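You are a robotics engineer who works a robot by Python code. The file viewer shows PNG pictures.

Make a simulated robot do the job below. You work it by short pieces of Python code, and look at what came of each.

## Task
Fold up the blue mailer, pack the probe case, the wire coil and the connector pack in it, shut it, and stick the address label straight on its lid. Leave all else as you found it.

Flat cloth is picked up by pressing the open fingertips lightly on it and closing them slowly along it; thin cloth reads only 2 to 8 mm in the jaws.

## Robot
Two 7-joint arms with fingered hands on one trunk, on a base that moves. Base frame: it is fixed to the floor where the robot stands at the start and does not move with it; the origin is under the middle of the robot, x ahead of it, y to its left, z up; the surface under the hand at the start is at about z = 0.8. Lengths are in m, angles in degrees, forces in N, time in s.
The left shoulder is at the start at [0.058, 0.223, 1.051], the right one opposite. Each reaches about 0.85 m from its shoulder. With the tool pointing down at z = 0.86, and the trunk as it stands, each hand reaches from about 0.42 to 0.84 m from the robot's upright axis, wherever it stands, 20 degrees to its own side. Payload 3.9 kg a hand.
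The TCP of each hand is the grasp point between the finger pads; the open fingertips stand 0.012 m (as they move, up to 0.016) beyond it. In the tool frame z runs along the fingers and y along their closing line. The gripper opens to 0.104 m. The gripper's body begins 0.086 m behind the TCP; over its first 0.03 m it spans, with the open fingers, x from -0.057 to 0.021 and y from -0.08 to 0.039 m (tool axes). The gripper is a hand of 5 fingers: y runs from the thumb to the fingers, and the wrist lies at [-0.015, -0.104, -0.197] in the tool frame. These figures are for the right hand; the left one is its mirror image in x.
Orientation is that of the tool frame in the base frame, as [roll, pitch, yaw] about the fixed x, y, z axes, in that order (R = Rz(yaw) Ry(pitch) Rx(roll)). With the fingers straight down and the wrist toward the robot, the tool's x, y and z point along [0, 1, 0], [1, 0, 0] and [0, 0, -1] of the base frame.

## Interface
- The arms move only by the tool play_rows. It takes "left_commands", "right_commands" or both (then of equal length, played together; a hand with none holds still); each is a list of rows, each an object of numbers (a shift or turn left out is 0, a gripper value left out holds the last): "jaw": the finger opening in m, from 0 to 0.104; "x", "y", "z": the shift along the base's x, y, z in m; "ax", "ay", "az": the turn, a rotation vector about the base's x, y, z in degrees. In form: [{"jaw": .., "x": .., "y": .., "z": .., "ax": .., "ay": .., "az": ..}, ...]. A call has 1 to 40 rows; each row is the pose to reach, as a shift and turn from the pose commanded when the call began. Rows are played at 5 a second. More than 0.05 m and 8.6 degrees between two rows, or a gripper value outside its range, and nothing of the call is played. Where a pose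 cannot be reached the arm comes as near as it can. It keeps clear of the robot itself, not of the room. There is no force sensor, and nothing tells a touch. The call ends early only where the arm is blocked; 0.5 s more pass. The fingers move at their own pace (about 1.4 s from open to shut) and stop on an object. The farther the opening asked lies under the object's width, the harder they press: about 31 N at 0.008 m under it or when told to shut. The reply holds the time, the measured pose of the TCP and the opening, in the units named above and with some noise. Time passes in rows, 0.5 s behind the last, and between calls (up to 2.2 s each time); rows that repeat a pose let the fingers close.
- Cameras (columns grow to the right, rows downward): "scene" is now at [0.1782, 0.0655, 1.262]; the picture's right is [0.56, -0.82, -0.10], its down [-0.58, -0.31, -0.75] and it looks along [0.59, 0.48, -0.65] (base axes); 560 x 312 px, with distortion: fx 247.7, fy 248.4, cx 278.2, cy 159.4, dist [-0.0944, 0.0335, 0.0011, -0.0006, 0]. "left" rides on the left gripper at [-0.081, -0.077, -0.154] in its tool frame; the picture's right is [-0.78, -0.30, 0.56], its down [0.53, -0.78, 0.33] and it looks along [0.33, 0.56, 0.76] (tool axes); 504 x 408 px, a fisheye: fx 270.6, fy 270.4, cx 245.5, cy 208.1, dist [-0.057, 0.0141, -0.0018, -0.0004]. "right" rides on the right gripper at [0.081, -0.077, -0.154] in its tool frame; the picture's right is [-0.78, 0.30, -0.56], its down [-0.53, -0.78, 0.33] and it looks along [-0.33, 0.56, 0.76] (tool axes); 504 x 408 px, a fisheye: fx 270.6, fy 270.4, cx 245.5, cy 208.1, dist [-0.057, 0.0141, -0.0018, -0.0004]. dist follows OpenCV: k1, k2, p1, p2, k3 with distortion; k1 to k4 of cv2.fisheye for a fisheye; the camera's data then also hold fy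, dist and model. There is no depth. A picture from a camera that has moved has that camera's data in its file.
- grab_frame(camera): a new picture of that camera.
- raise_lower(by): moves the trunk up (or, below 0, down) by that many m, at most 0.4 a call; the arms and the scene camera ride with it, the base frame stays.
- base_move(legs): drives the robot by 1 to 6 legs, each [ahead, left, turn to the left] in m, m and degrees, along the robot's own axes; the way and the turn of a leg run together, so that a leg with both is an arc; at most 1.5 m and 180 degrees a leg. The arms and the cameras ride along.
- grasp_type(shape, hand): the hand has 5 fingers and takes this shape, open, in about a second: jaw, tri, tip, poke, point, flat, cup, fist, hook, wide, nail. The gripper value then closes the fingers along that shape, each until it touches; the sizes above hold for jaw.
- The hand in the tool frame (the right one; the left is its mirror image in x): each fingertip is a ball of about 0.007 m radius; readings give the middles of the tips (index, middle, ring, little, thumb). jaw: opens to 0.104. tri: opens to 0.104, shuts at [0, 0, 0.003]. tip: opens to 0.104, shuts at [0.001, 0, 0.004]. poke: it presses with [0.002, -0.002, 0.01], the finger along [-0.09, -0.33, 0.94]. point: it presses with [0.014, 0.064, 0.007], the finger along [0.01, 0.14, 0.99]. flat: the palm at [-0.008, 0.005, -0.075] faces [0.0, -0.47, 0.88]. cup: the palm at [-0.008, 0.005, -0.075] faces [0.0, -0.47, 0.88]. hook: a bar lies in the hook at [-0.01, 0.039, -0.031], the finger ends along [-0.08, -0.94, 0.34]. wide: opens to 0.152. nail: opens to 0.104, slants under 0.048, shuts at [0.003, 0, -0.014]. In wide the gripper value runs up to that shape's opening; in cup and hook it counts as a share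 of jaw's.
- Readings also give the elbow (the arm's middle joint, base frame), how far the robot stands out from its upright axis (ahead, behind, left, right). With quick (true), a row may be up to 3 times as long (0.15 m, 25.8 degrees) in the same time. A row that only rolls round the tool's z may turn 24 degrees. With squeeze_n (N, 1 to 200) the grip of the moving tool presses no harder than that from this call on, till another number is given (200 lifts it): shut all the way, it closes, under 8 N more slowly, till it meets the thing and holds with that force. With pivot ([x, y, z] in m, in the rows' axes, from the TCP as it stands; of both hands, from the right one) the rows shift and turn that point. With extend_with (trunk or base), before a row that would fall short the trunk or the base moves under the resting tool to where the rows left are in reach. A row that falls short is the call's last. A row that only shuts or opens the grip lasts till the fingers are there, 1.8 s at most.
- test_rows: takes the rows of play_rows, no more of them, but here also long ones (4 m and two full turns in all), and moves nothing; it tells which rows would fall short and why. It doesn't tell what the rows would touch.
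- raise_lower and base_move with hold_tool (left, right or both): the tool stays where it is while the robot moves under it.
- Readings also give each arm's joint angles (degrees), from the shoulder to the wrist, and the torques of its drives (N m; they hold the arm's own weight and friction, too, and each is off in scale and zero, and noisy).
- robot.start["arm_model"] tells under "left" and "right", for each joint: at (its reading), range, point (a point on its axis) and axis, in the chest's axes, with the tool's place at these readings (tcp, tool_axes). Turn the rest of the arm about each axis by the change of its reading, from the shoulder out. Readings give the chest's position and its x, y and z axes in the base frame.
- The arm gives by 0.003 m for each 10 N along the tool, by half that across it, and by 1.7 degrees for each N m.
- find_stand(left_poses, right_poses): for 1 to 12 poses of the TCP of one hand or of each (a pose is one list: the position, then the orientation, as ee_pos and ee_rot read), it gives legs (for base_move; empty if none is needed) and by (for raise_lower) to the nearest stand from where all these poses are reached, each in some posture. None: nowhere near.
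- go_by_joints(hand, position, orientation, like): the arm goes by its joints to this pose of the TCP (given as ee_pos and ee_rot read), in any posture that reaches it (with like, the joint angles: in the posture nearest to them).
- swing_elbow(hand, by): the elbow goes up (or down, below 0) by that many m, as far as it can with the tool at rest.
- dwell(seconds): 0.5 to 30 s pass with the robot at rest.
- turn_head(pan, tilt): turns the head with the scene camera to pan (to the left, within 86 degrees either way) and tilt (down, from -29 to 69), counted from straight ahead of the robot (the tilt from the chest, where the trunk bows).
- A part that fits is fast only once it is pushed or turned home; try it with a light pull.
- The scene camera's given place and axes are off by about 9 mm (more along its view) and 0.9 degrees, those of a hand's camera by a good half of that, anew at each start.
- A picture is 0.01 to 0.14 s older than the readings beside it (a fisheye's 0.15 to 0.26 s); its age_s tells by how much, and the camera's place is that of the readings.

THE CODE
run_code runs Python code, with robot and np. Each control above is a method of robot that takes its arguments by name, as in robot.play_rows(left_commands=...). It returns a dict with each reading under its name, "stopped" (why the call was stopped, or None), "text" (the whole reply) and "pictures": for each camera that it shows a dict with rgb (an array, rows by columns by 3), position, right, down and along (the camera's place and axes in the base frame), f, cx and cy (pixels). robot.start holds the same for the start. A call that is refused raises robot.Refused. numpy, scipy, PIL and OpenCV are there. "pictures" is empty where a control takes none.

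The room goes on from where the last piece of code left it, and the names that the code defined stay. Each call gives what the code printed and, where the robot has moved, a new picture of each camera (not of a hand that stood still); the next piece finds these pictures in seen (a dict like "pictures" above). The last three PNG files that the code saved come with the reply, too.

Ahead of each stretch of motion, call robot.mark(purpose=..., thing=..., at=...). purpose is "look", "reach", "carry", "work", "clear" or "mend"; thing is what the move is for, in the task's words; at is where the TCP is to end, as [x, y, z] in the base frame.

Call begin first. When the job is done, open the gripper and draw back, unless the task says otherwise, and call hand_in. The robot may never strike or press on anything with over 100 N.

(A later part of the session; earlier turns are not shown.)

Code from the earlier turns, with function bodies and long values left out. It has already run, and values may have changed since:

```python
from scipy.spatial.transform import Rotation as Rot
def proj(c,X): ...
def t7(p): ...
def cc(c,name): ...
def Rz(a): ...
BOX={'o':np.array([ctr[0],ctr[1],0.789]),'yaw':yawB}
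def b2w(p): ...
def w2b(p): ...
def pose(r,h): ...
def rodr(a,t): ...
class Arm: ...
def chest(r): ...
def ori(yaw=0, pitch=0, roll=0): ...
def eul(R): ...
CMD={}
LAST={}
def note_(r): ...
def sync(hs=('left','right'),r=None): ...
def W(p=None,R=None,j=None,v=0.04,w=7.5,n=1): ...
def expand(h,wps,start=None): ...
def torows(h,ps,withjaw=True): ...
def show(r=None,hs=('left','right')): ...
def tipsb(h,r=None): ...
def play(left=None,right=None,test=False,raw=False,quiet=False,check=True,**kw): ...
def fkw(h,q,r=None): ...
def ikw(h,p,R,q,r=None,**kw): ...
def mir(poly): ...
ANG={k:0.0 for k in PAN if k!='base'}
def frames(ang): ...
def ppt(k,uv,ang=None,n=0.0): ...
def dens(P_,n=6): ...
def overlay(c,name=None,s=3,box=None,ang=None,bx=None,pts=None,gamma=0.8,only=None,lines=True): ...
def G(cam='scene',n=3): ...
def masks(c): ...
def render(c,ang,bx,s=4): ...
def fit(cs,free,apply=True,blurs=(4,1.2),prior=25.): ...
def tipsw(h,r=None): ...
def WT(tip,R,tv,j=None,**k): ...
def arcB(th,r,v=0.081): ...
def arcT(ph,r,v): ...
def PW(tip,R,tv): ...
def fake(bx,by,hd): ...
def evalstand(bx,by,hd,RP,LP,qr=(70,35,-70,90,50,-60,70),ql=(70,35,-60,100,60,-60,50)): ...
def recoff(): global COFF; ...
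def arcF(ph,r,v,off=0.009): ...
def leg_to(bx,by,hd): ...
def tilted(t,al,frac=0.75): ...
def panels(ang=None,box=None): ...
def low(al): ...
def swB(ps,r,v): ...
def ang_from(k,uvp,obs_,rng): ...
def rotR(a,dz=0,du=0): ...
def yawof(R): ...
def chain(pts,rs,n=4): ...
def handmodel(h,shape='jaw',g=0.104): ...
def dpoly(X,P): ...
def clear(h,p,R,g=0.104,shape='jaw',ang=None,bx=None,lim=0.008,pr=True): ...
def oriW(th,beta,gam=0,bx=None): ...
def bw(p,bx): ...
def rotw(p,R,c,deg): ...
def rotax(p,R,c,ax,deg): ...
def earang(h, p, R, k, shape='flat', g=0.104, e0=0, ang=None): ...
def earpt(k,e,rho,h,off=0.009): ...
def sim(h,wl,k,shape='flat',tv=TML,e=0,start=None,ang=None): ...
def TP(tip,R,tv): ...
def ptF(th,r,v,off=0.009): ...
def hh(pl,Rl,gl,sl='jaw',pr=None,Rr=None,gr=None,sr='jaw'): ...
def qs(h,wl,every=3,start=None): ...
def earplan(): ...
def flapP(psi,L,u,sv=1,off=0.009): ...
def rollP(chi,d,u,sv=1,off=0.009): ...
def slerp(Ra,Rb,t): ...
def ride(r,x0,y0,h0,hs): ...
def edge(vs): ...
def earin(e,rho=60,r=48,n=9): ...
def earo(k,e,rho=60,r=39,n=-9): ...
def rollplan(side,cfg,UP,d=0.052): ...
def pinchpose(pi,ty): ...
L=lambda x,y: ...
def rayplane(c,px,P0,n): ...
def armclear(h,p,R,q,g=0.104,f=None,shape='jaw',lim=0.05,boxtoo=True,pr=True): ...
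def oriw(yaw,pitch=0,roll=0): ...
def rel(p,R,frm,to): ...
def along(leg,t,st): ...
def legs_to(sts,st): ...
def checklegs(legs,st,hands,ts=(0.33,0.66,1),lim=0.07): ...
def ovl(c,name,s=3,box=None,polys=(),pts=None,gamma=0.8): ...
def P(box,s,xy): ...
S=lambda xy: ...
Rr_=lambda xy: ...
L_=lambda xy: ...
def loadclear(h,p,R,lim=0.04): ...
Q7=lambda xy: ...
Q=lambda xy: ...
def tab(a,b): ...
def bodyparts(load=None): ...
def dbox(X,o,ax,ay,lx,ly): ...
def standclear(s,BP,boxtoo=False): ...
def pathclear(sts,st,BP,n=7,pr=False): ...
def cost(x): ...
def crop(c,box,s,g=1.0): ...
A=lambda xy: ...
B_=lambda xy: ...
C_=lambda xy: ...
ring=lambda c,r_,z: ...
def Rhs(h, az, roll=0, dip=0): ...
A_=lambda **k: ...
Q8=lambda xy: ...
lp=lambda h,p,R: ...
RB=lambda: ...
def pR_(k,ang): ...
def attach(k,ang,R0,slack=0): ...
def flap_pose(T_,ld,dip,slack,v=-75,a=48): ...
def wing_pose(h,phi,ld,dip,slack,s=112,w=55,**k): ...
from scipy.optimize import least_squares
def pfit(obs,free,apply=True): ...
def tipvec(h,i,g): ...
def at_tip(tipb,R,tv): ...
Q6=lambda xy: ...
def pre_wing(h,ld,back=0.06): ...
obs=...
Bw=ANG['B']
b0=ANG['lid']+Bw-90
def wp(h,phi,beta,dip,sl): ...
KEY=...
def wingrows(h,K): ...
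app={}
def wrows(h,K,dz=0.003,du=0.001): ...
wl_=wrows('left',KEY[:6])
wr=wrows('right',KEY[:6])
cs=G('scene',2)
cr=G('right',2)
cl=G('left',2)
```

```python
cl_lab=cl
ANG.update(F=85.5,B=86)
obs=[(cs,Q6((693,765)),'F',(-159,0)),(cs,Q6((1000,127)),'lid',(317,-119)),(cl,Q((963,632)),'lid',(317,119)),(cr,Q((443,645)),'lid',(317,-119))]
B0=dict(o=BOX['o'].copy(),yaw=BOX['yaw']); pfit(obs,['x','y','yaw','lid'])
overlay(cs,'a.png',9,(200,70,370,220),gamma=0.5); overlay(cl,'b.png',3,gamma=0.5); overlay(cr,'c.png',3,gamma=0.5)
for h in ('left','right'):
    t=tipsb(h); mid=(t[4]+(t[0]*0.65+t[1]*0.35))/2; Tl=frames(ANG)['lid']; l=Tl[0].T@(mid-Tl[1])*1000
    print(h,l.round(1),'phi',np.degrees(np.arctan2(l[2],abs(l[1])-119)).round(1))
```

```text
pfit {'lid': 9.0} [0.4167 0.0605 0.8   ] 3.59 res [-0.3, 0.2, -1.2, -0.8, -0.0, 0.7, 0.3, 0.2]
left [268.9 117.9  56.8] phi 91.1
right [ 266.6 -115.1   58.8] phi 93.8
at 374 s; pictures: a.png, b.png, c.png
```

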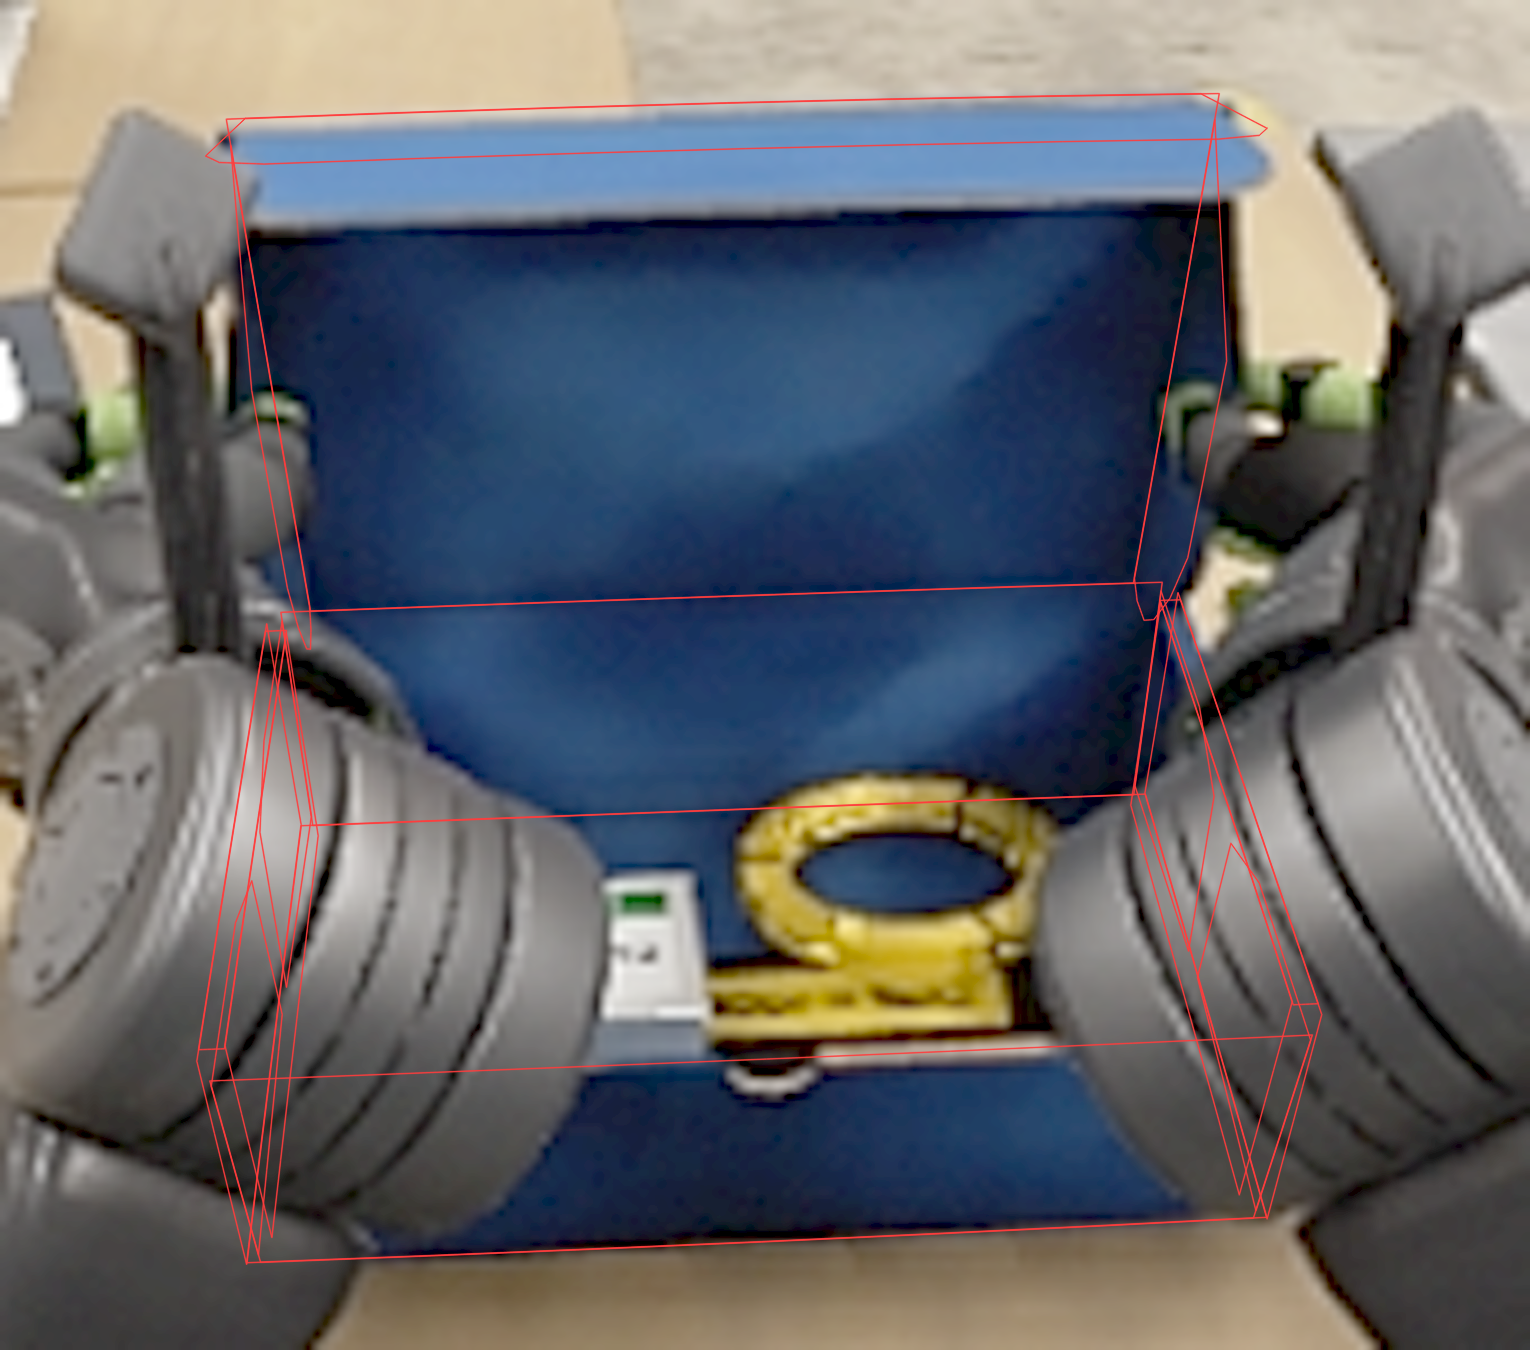

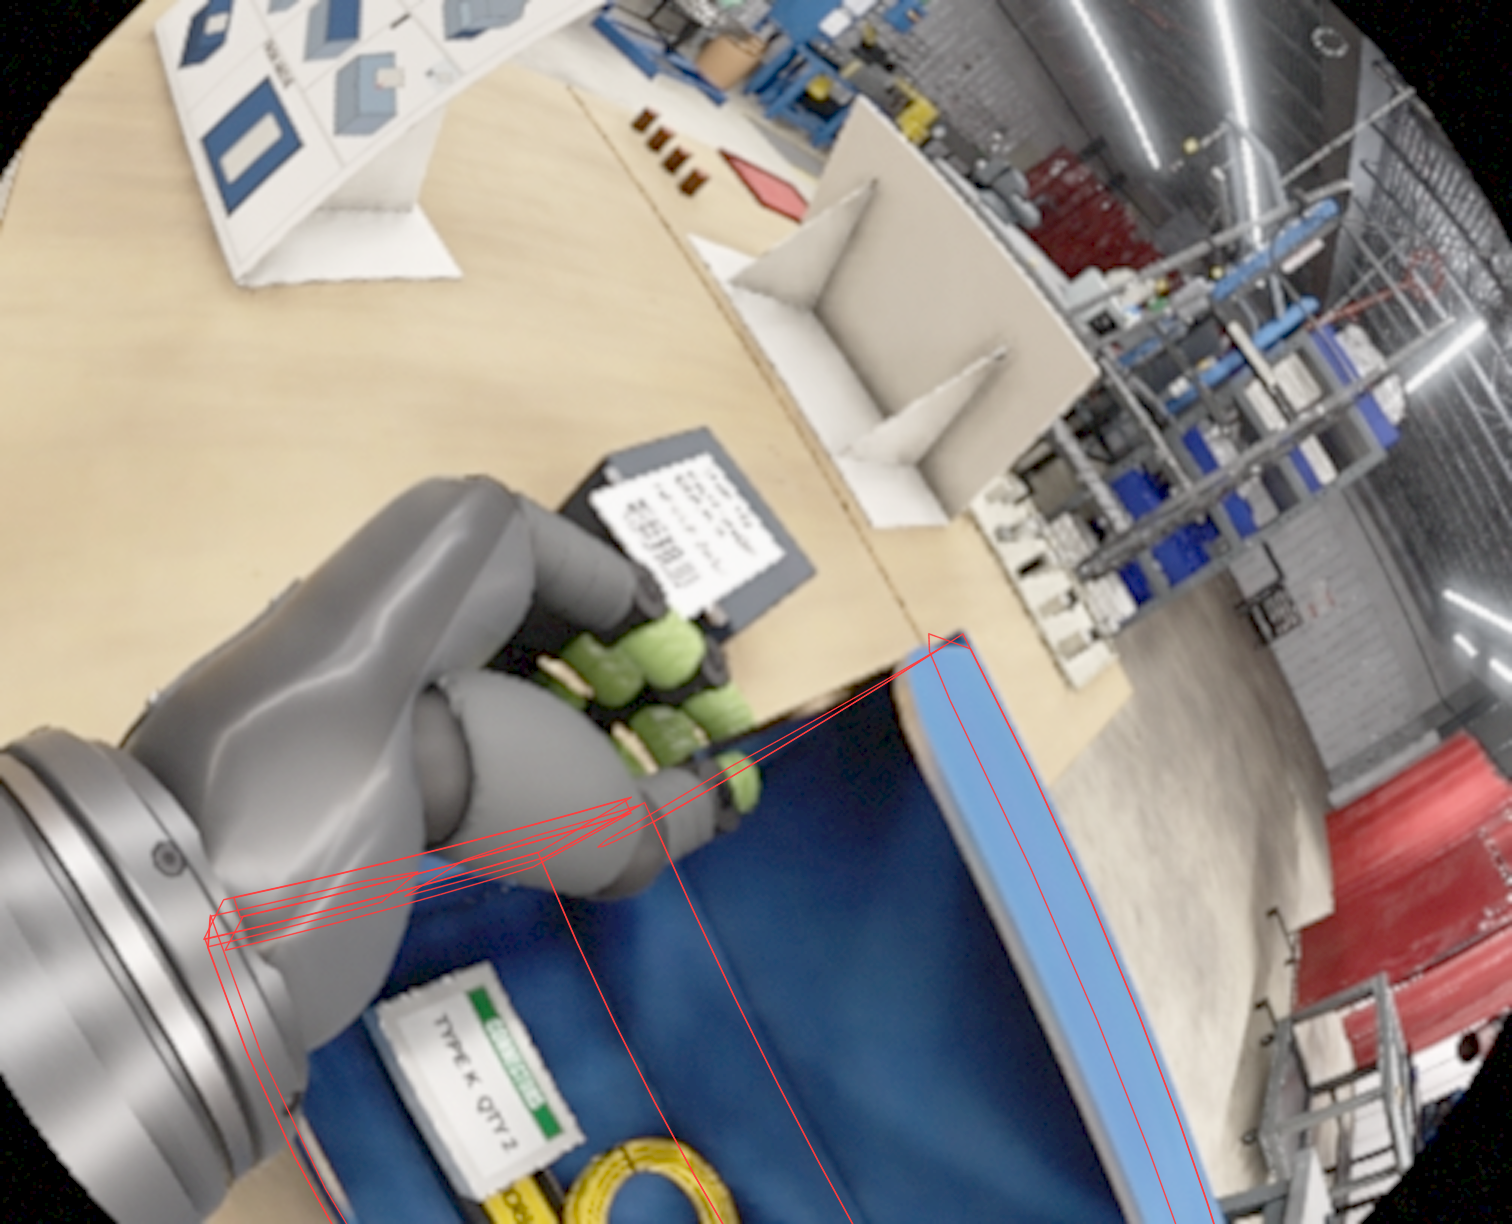

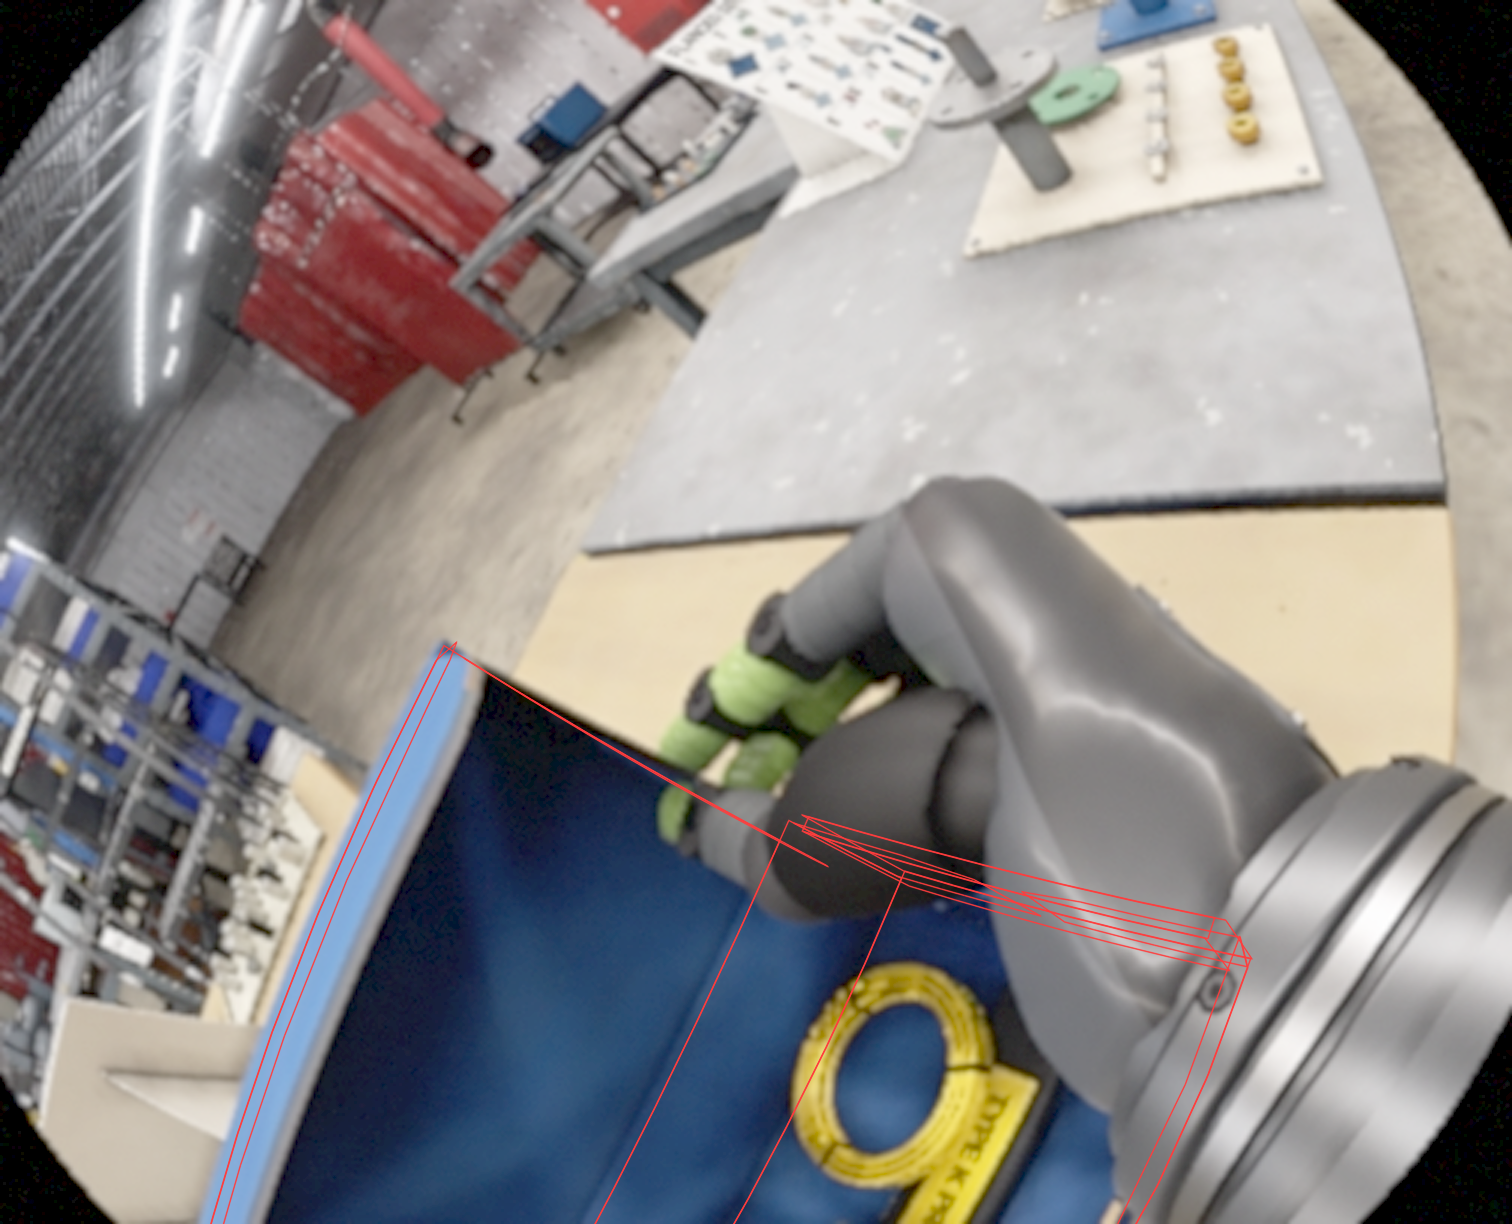

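```python
def wpt(k,uv,a,b):
    X=ppt(k,uv,a); t=np.radians(a.get('tilt',0)); piv=np.array([-0.082 if t>=0 else 0.082,0,0])
    X=Rot.from_euler('y',-t).as_matrix()@(X-piv)+piv
    return Rz(b['yaw'])@X+b['o']
def pfit(obs,free,apply=True):
    def un(x):
        a=dict(ANG); a.setdefault('tilt',0); b={'o':BOX['o'].copy(),'yaw':BOX['yaw']}
        for k,v in zip(free,x):
            if k=='x': b['o'][0]+=v/1000
            elif k=='y': b['o'][1]+=v/1000
            elif k=='yaw': b['yaw']+=np.radians(v)
            else: a[k]+=v
        return a,b
    def rs(x):
        a,b=un(x); o=[]
        for c,px,k,uv in obs:
            if np.ndim(uv)==1: o+=list(np.ravel(proj(c,wpt(k,uv,a,b)[None]))[:2]-np.array(px))
            else:
                X0,X1=wpt(k,uv[0],a,b),wpt(k,uv[1],a,b); L=np.array(proj(c,X0+np.linspace(0,1,25)[:,None]*(X1-X0)))[:,:2]
                i=min(23,np.argmin(np.linalg.norm((L[:-1]+L[1:])/2-px,axis=1))); d=L[i+1]-L[i]; e=np.array(px)-L[i]; o.append((d[0]*e[1]-d[1]*e[0])/np.linalg.norm(d))
        return np.r_[o,np.array(x)*0.02]
    s=least_squares(rs,np.full(len(free),0.01),diff_step=None); a,b=un(s.x)
    print('pfit',{k:round(float(a[k]),1) for k in free if k in a},b['o'].round(4),round(np.degrees(b['yaw']),2),'res',s.fun[:-len(free)].round(1).tolist())
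    if apply: ANG.update(a); BOX.update(b)
    return a,b
Q9=lambda xy:P((200,70),9,xy)
HG=((160,-119),(160,119)); TT_=((389.5,-95),(389.5,95)); FB=((-82,-131),(-82,131)); FT=((-159,-127),(-159,127)); BB=((82,-124),(82,124))
obs2=obs+[(cl,Q((720,960)),'B',HG),(cl,Q((845,1190)),'B',HG),(cr,Q((745,910)),'B',HG),(cr,Q((600,1180)),'B',HG),(cs,Q9((500,1248)),'base',FB),(cs,Q9((1100,1224)),'base',FB),(cs,Q9((1000,1050)),'F',FT),(cs,Q9((500,218)),'T',TT_),(cs,Q9((1100,196)),'T',TT_),(cl,Q((1000,925)),'T',TT_),(cr,Q((385,895)),'T',TT_),(cs,Q9((650,762)),'base',BB),(cl,Q((330,1175)),'F',FT)]
a_,b_2=pfit(obs2,['x','y','yaw','lid','tilt','B'],False)
for h in ('left','right'):
    t=tipsw(h); mid=(t[4]+(t[0]*0.65+t[1]*0.35))/2
    o=wpt('lid',(160,0),a_,b_2); e1=(wpt('lid',(260,0),a_,b_2)-o)*10; e2=(wpt('lid',(160,100),a_,b_2)-o)*10; e3=np.cross(e1,e2)
    l=np.array([e1,e2,e3])@(mid-o)*1000; print(h,l.round(1),'phi',np.degrees(np.arctan2(l[2],abs(l[1])-119)).round(1))
```

```text
pfit {'lid': 8.7, 'tilt': 2.5, 'B': 88.8} [0.4222 0.0614 0.8   ] 3.15 res [-1.0, -0.5, 0.8, 0.1, -2.2, -1.5, 1.6, -1.8, -2.2, 0.7, -1.7, 2.1, -1.6, -1.5, -0.6, -2.5, -1.5, -0.6, 0.8, 2.4, 0.9]
left [106.2 117.5  47.4] phi 91.8
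right [ 103.8 -115.5   47.8] phi 94.2
at 374 s; pictures: none, as the robot has not moved
```

```python
BOX['o']=np.array([0.419,0.061,0.8]); BOX['yaw']=np.radians(3.4); ANG.update(B=88,tilt=0); Bw=88
rows={}
for h,sg in (('left',1),('right',-1)):
    pm,Rm=pose(LAST,h); off=CMD[h][0]-pm; pb=w2b(pm); out=[]
    for i,be in enumerate((12,16,20,24,28,31,33)):
        b=np.radians(be); tgt=np.array([0.085-0.106*np.sin(b)-0.052*np.cos(b),sg*0.1115,0.0795+0.106*np.cos(b)-0.052*np.sin(b)])
        if i==0: out.append(W(b2w([pb[0],sg*0.1125,pb[2]-0.003])+off))
        R=wp(h,97,be,22+(be-7)*0.85,25)[1]
        out.append(W(b2w(tgt)+off,slerp(CMD[h][1],R,min(1,(i+1)/3))))
    rows[h]=out
    print(h,pb.round(4),tgt.round(4),[x for x in clear(h,b2w(tgt),R,0.005,ang=A_(lid=35,wL=98,wR=98),lim=0.015,pr=False) if x[1][0]!='w'])
robot.mark(purpose='work',thing='mailer lid and wings',at=rows['right'][-1]['p'].tolist())
r=play(left=rows['left'],right=rows['right'])
ANG.update(lid=35,wL=97,wR=97)
cs=G('scene',2); cr=G('right',2); cl=G('left',2)
overlay(cs,'a.png',9,(200,70,370,220),gamma=0.5); overlay(cl,'b.png',3,gamma=0.5); overlay(cr,'c.png',3,gamma=0.5); print(tipsb('left'),tipsb('right'))
```

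```text
left [0.0163 0.1174 0.1826] [-0.0163  0.1115  0.1401] [('little', 'eFL', 14), ('little', 'oL', 12), ('little', 'sL', 12), ('little', 'iL', 12)]
right [ 0.0156 -0.1173  0.1798] [-0.0163 -0.1115  0.1401] [('little', 'eFR', 14), ('little', 'oR', 12), ('little', 'sR', 12), ('little', 'iR', 12)]
rows 8 t 375.9
left box [-19.3 111.4 146.2] err mm [-3.6  3.8  1.6] deg [-0.1 -0.4  1. ] w 0.0065 q [44.0, 11.0, -42.9, 118.4, -37.4, -92.5, 141.0] tq [9.52, -3.32, 0.31, 2.93, 0.64, 0.86, -0.37]
right box [ -17.  -112.6  143.4] err mm [-1.5 -7.4 -4. ] deg [ 0.6 -0.2 -1.3] w 0.0 q [43.8, 14.6, -40.6, 118.9, -30.9, -87.1, 141.1] tq [10.06, -2.55, 0.61, 4.92, 0.59, 1.73, -0.18]
[[-0.0125  0.12    0.1507]
 [-0.0139  0.1196  0.1332]
 [-0.0227  0.1171  0.1177]
 [-0.0359  0.1187  0.1056]
 [-0.0202  0.105   0.1466]] [[-0.01   -0.1181  0.1484]
 [-0.0117 -0.117   0.1322]
 [-0.0209 -0.1135  0.1155]
 [-0.0347 -0.1148  0.1044]
 [-0.0161 -0.1055  0.1446]]
at 376 s; pictures: scene, right, left, a.png, b.png, c.png
```

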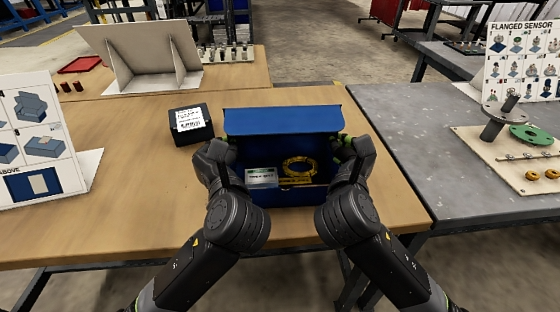

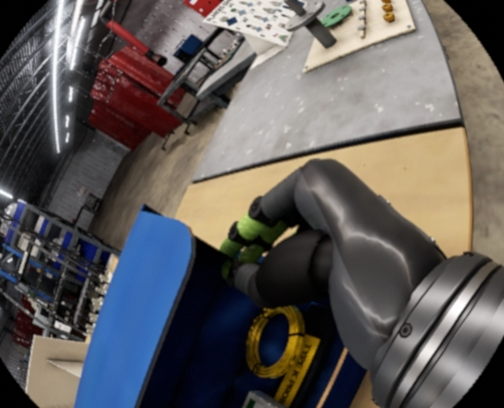

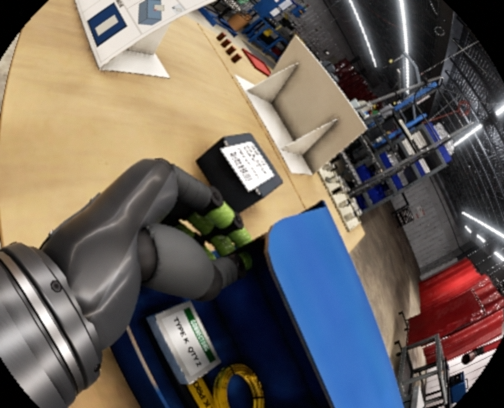

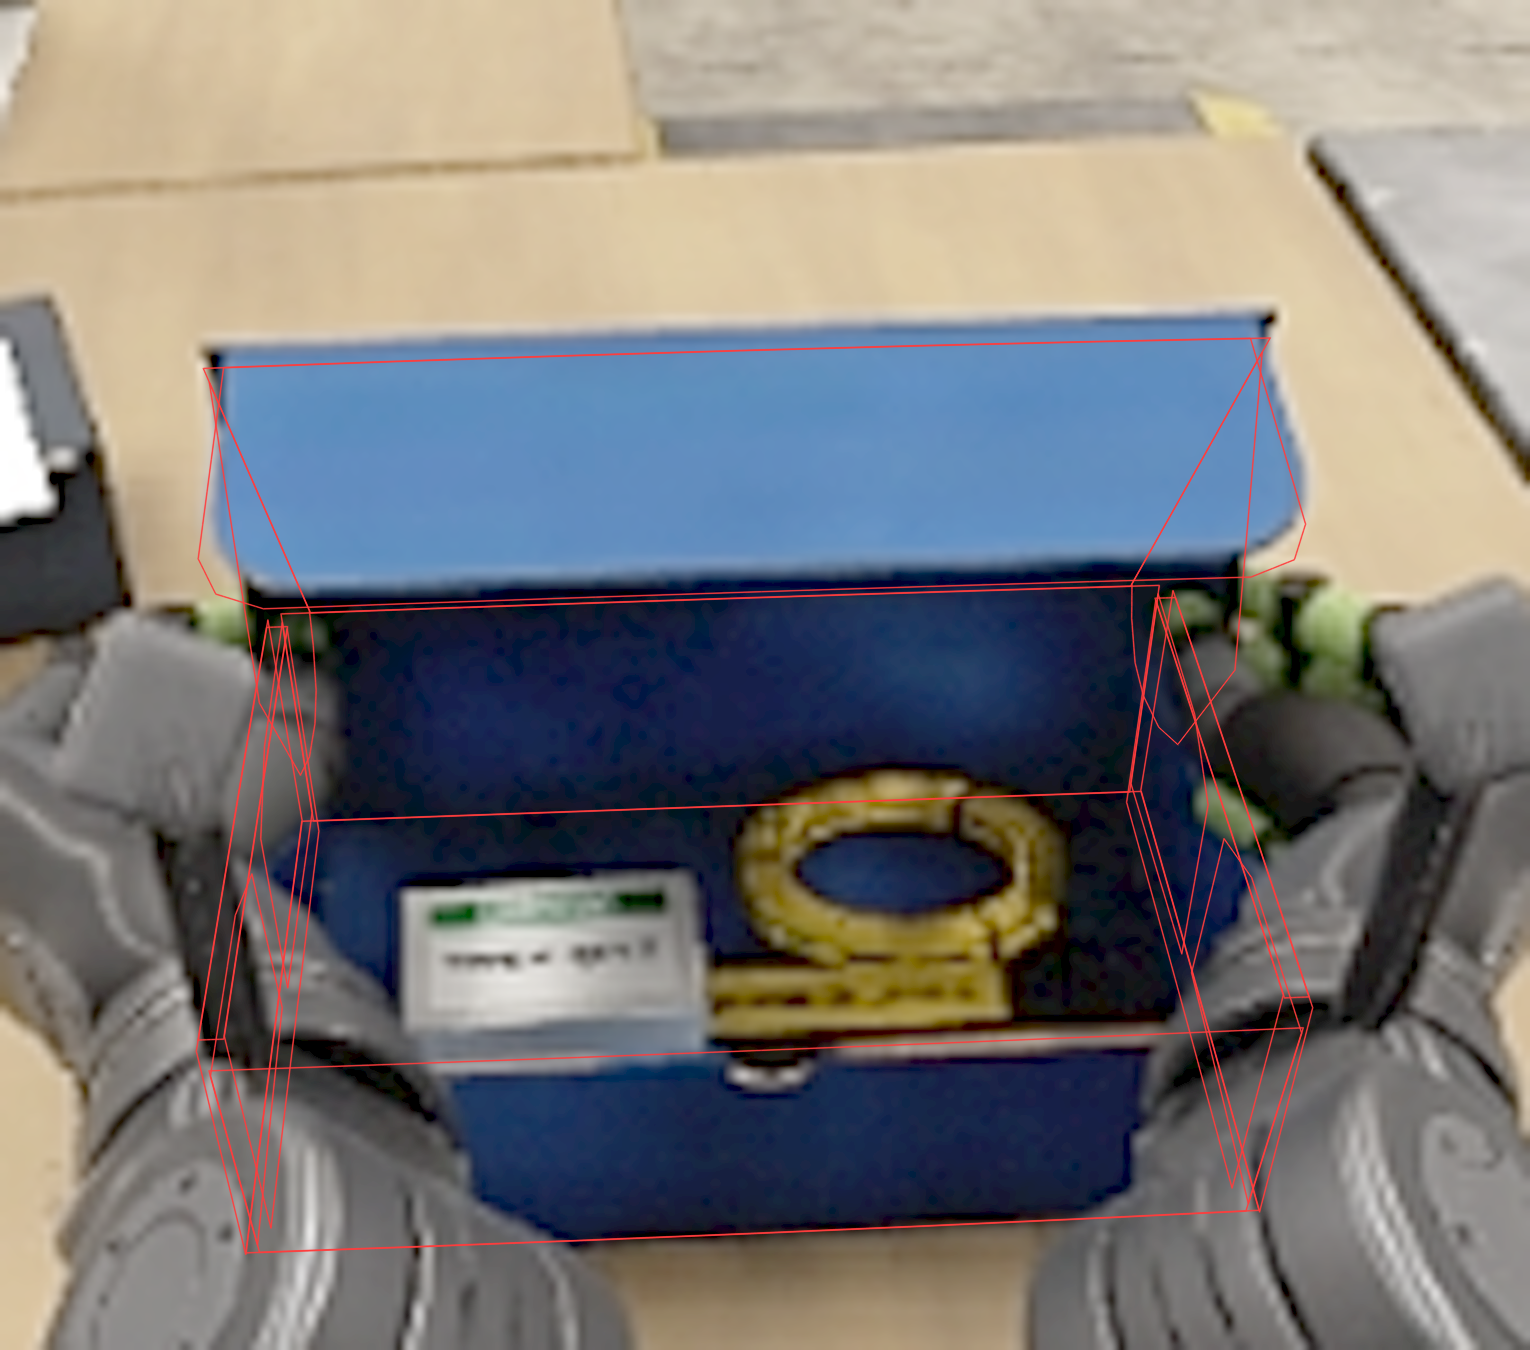

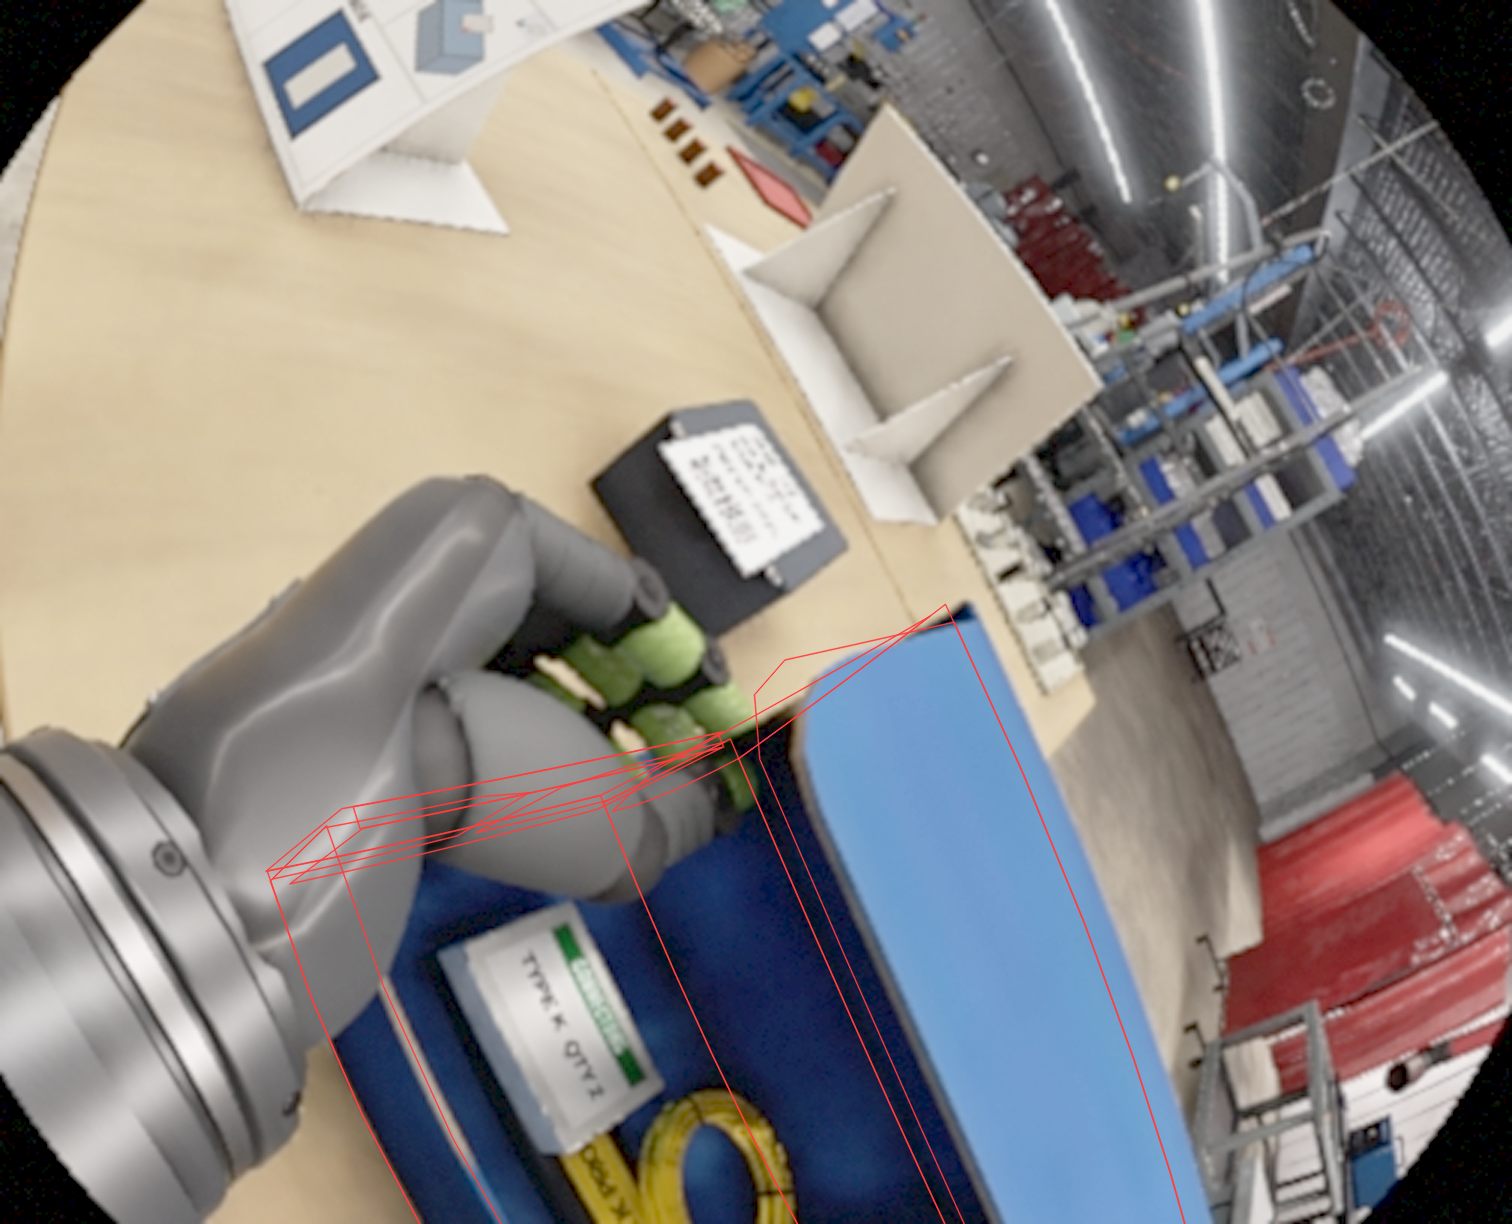

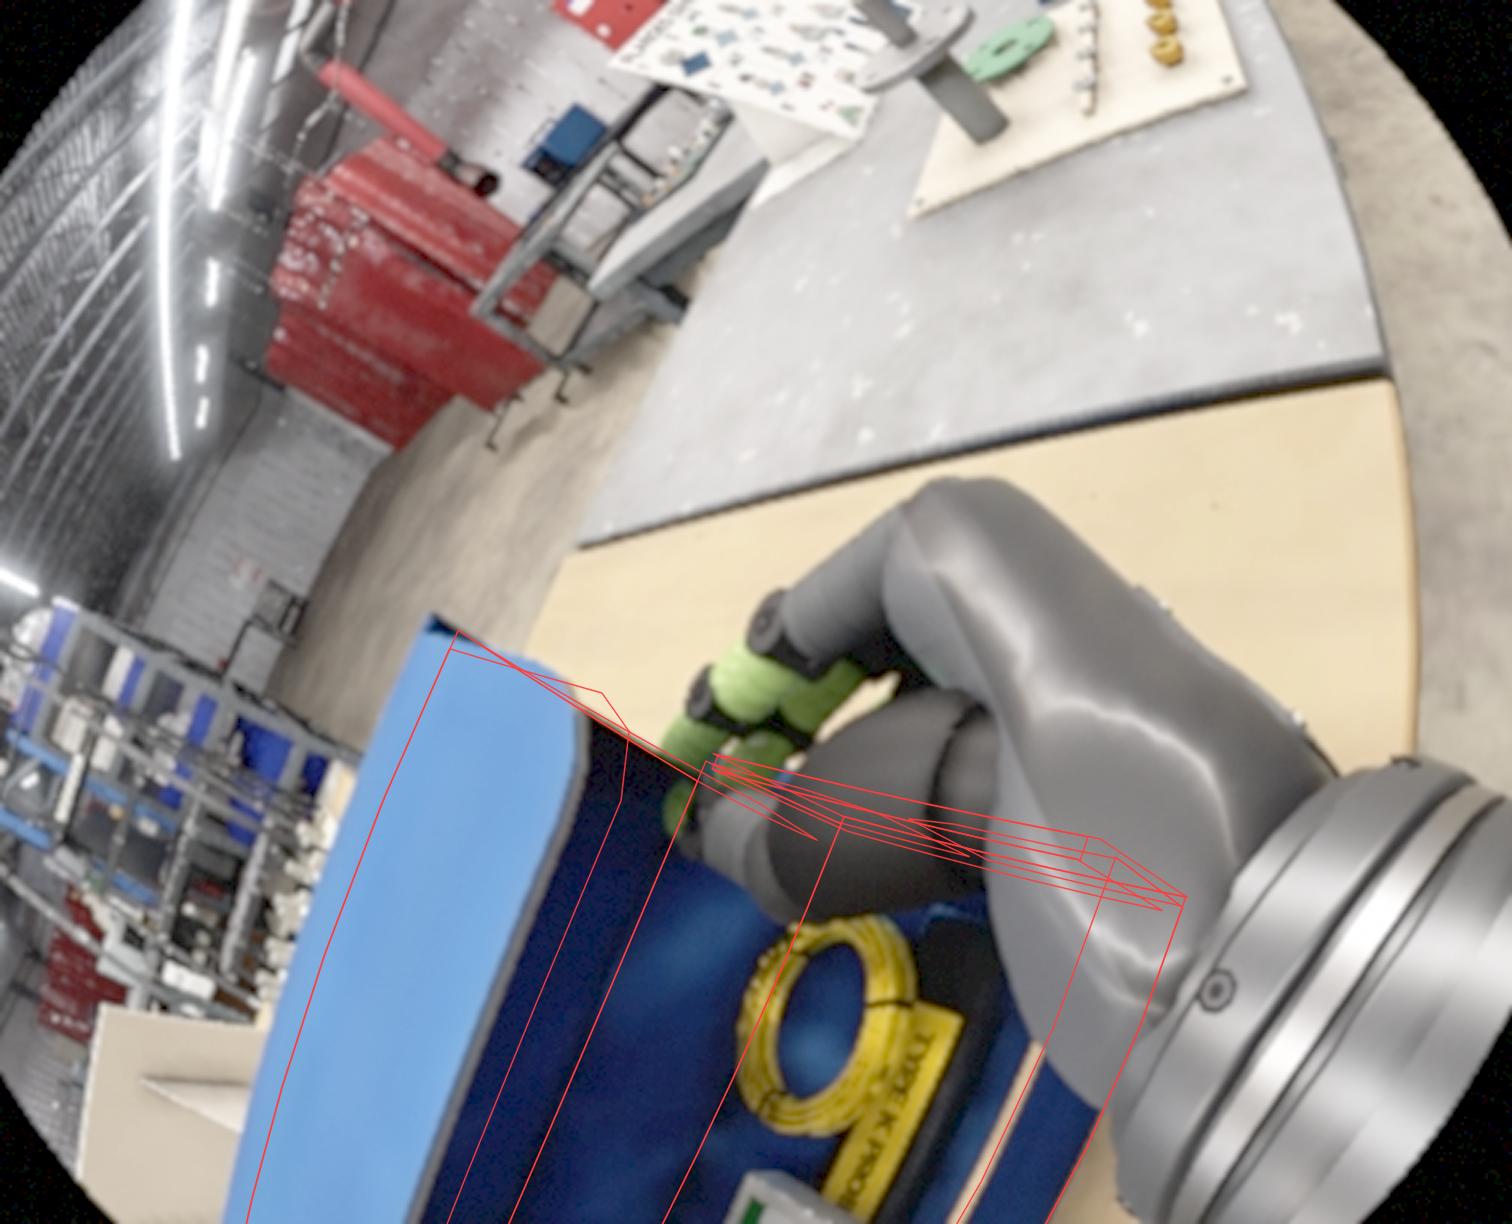

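```python
rows={}
for h,sg in (('left',1),('right',-1)):
    pm,Rm=pose(LAST,h); pb=w2b(pm); tgt=np.array([-0.023,sg*0.1125,0.1265])
    d=RB()@(tgt-pb); rows[h]=[W(CMD[h][0]+d,n=4)]
    print(h,d.round(4),[x for x in clear(h,b2w(tgt),Rm,0.005,ang=A_(lid=43,wL=98,wR=98),lim=0.02,pr=False) if x[1][0]!='w'])
robot.mark(purpose='work',thing='mailer lid and wings',at=rows['right'][-1]['p'].tolist())
r=play(left=rows['left'],right=rows['right'])
ANG.update(lid=42)
cs=G('scene',2); cr=G('right',2); cl=G('left',2)
overlay(cs,'a.png',9,(200,70,370,220),gamma=0.5); overlay(cl,'b.png',3,gamma=0.5); overlay(cr,'c.png',3,gamma=0.5); print(tipsb('left'),tipsb('right'))
```

```text
left [-0.0037  0.0008 -0.0197] [('ring', 'eFL', 13), ('ring', 'oL', 10), ('ring', 'sL', 10), ('ring', 'iL', 10), ('little', 'eFL', 1), ('little', 'oL', -2), ('little', 'sL', -2), ('little', 'iL', -2), ('thumb', 'T', 16), ('palm', 'F', 19), ('palm', 'oL', 19)]
right [-0.006  -0.0003 -0.0169] [('ring', 'eFR', 13), ('ring', 'oR', 10), ('ring', 'sR', 10), ('ring', 'iR', 10), ('little', 'eFR', 1), ('little', 'oR', -2), ('little', 'sR', -2), ('little', 'iR', -1), ('thumb', 'T', 16), ('palm', 'F', 19), ('palm', 'oR', 19)]
rows 4 t 377.2
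left box [-22.1 111.5 129.4] err mm [-2.7  2.8  4.5] deg [-0.1 -0.5  0.8] w 0.0068 q [41.9, 12.2, -44.0, 118.1, -38.6, -90.9, 143.5] tq [5.31, -1.1, -0.3, 0.72, 1.62, -0.06, -0.46]
right box [ -22.3 -112.2  127.5] err mm [-0.8 -7.1 -3. ] deg [ 0.2 -0.1 -1.1] w 0.0 q [41.9, 15.7, -41.9, 119.1, -32.2, -85.9, 143.0] tq [7.78, -1.57, -0.37, 4.34, 1.05, 0.55, -0.04]
[[-0.0153  0.12    0.1339]
 [-0.0168  0.1187  0.1162]
 [-0.0256  0.1175  0.1014]
 [-0.0397  0.1196  0.0916]
 [-0.0228  0.106   0.1314]] [[-0.0146 -0.1179  0.1332]
 [-0.0176 -0.1155  0.1158]
 [-0.0267 -0.1123  0.1003]
 [-0.0412 -0.1151  0.0932]
 [-0.022  -0.1055  0.1274]]
at 378 s; pictures: scene, right, left, a.png, b.png, c.png
```

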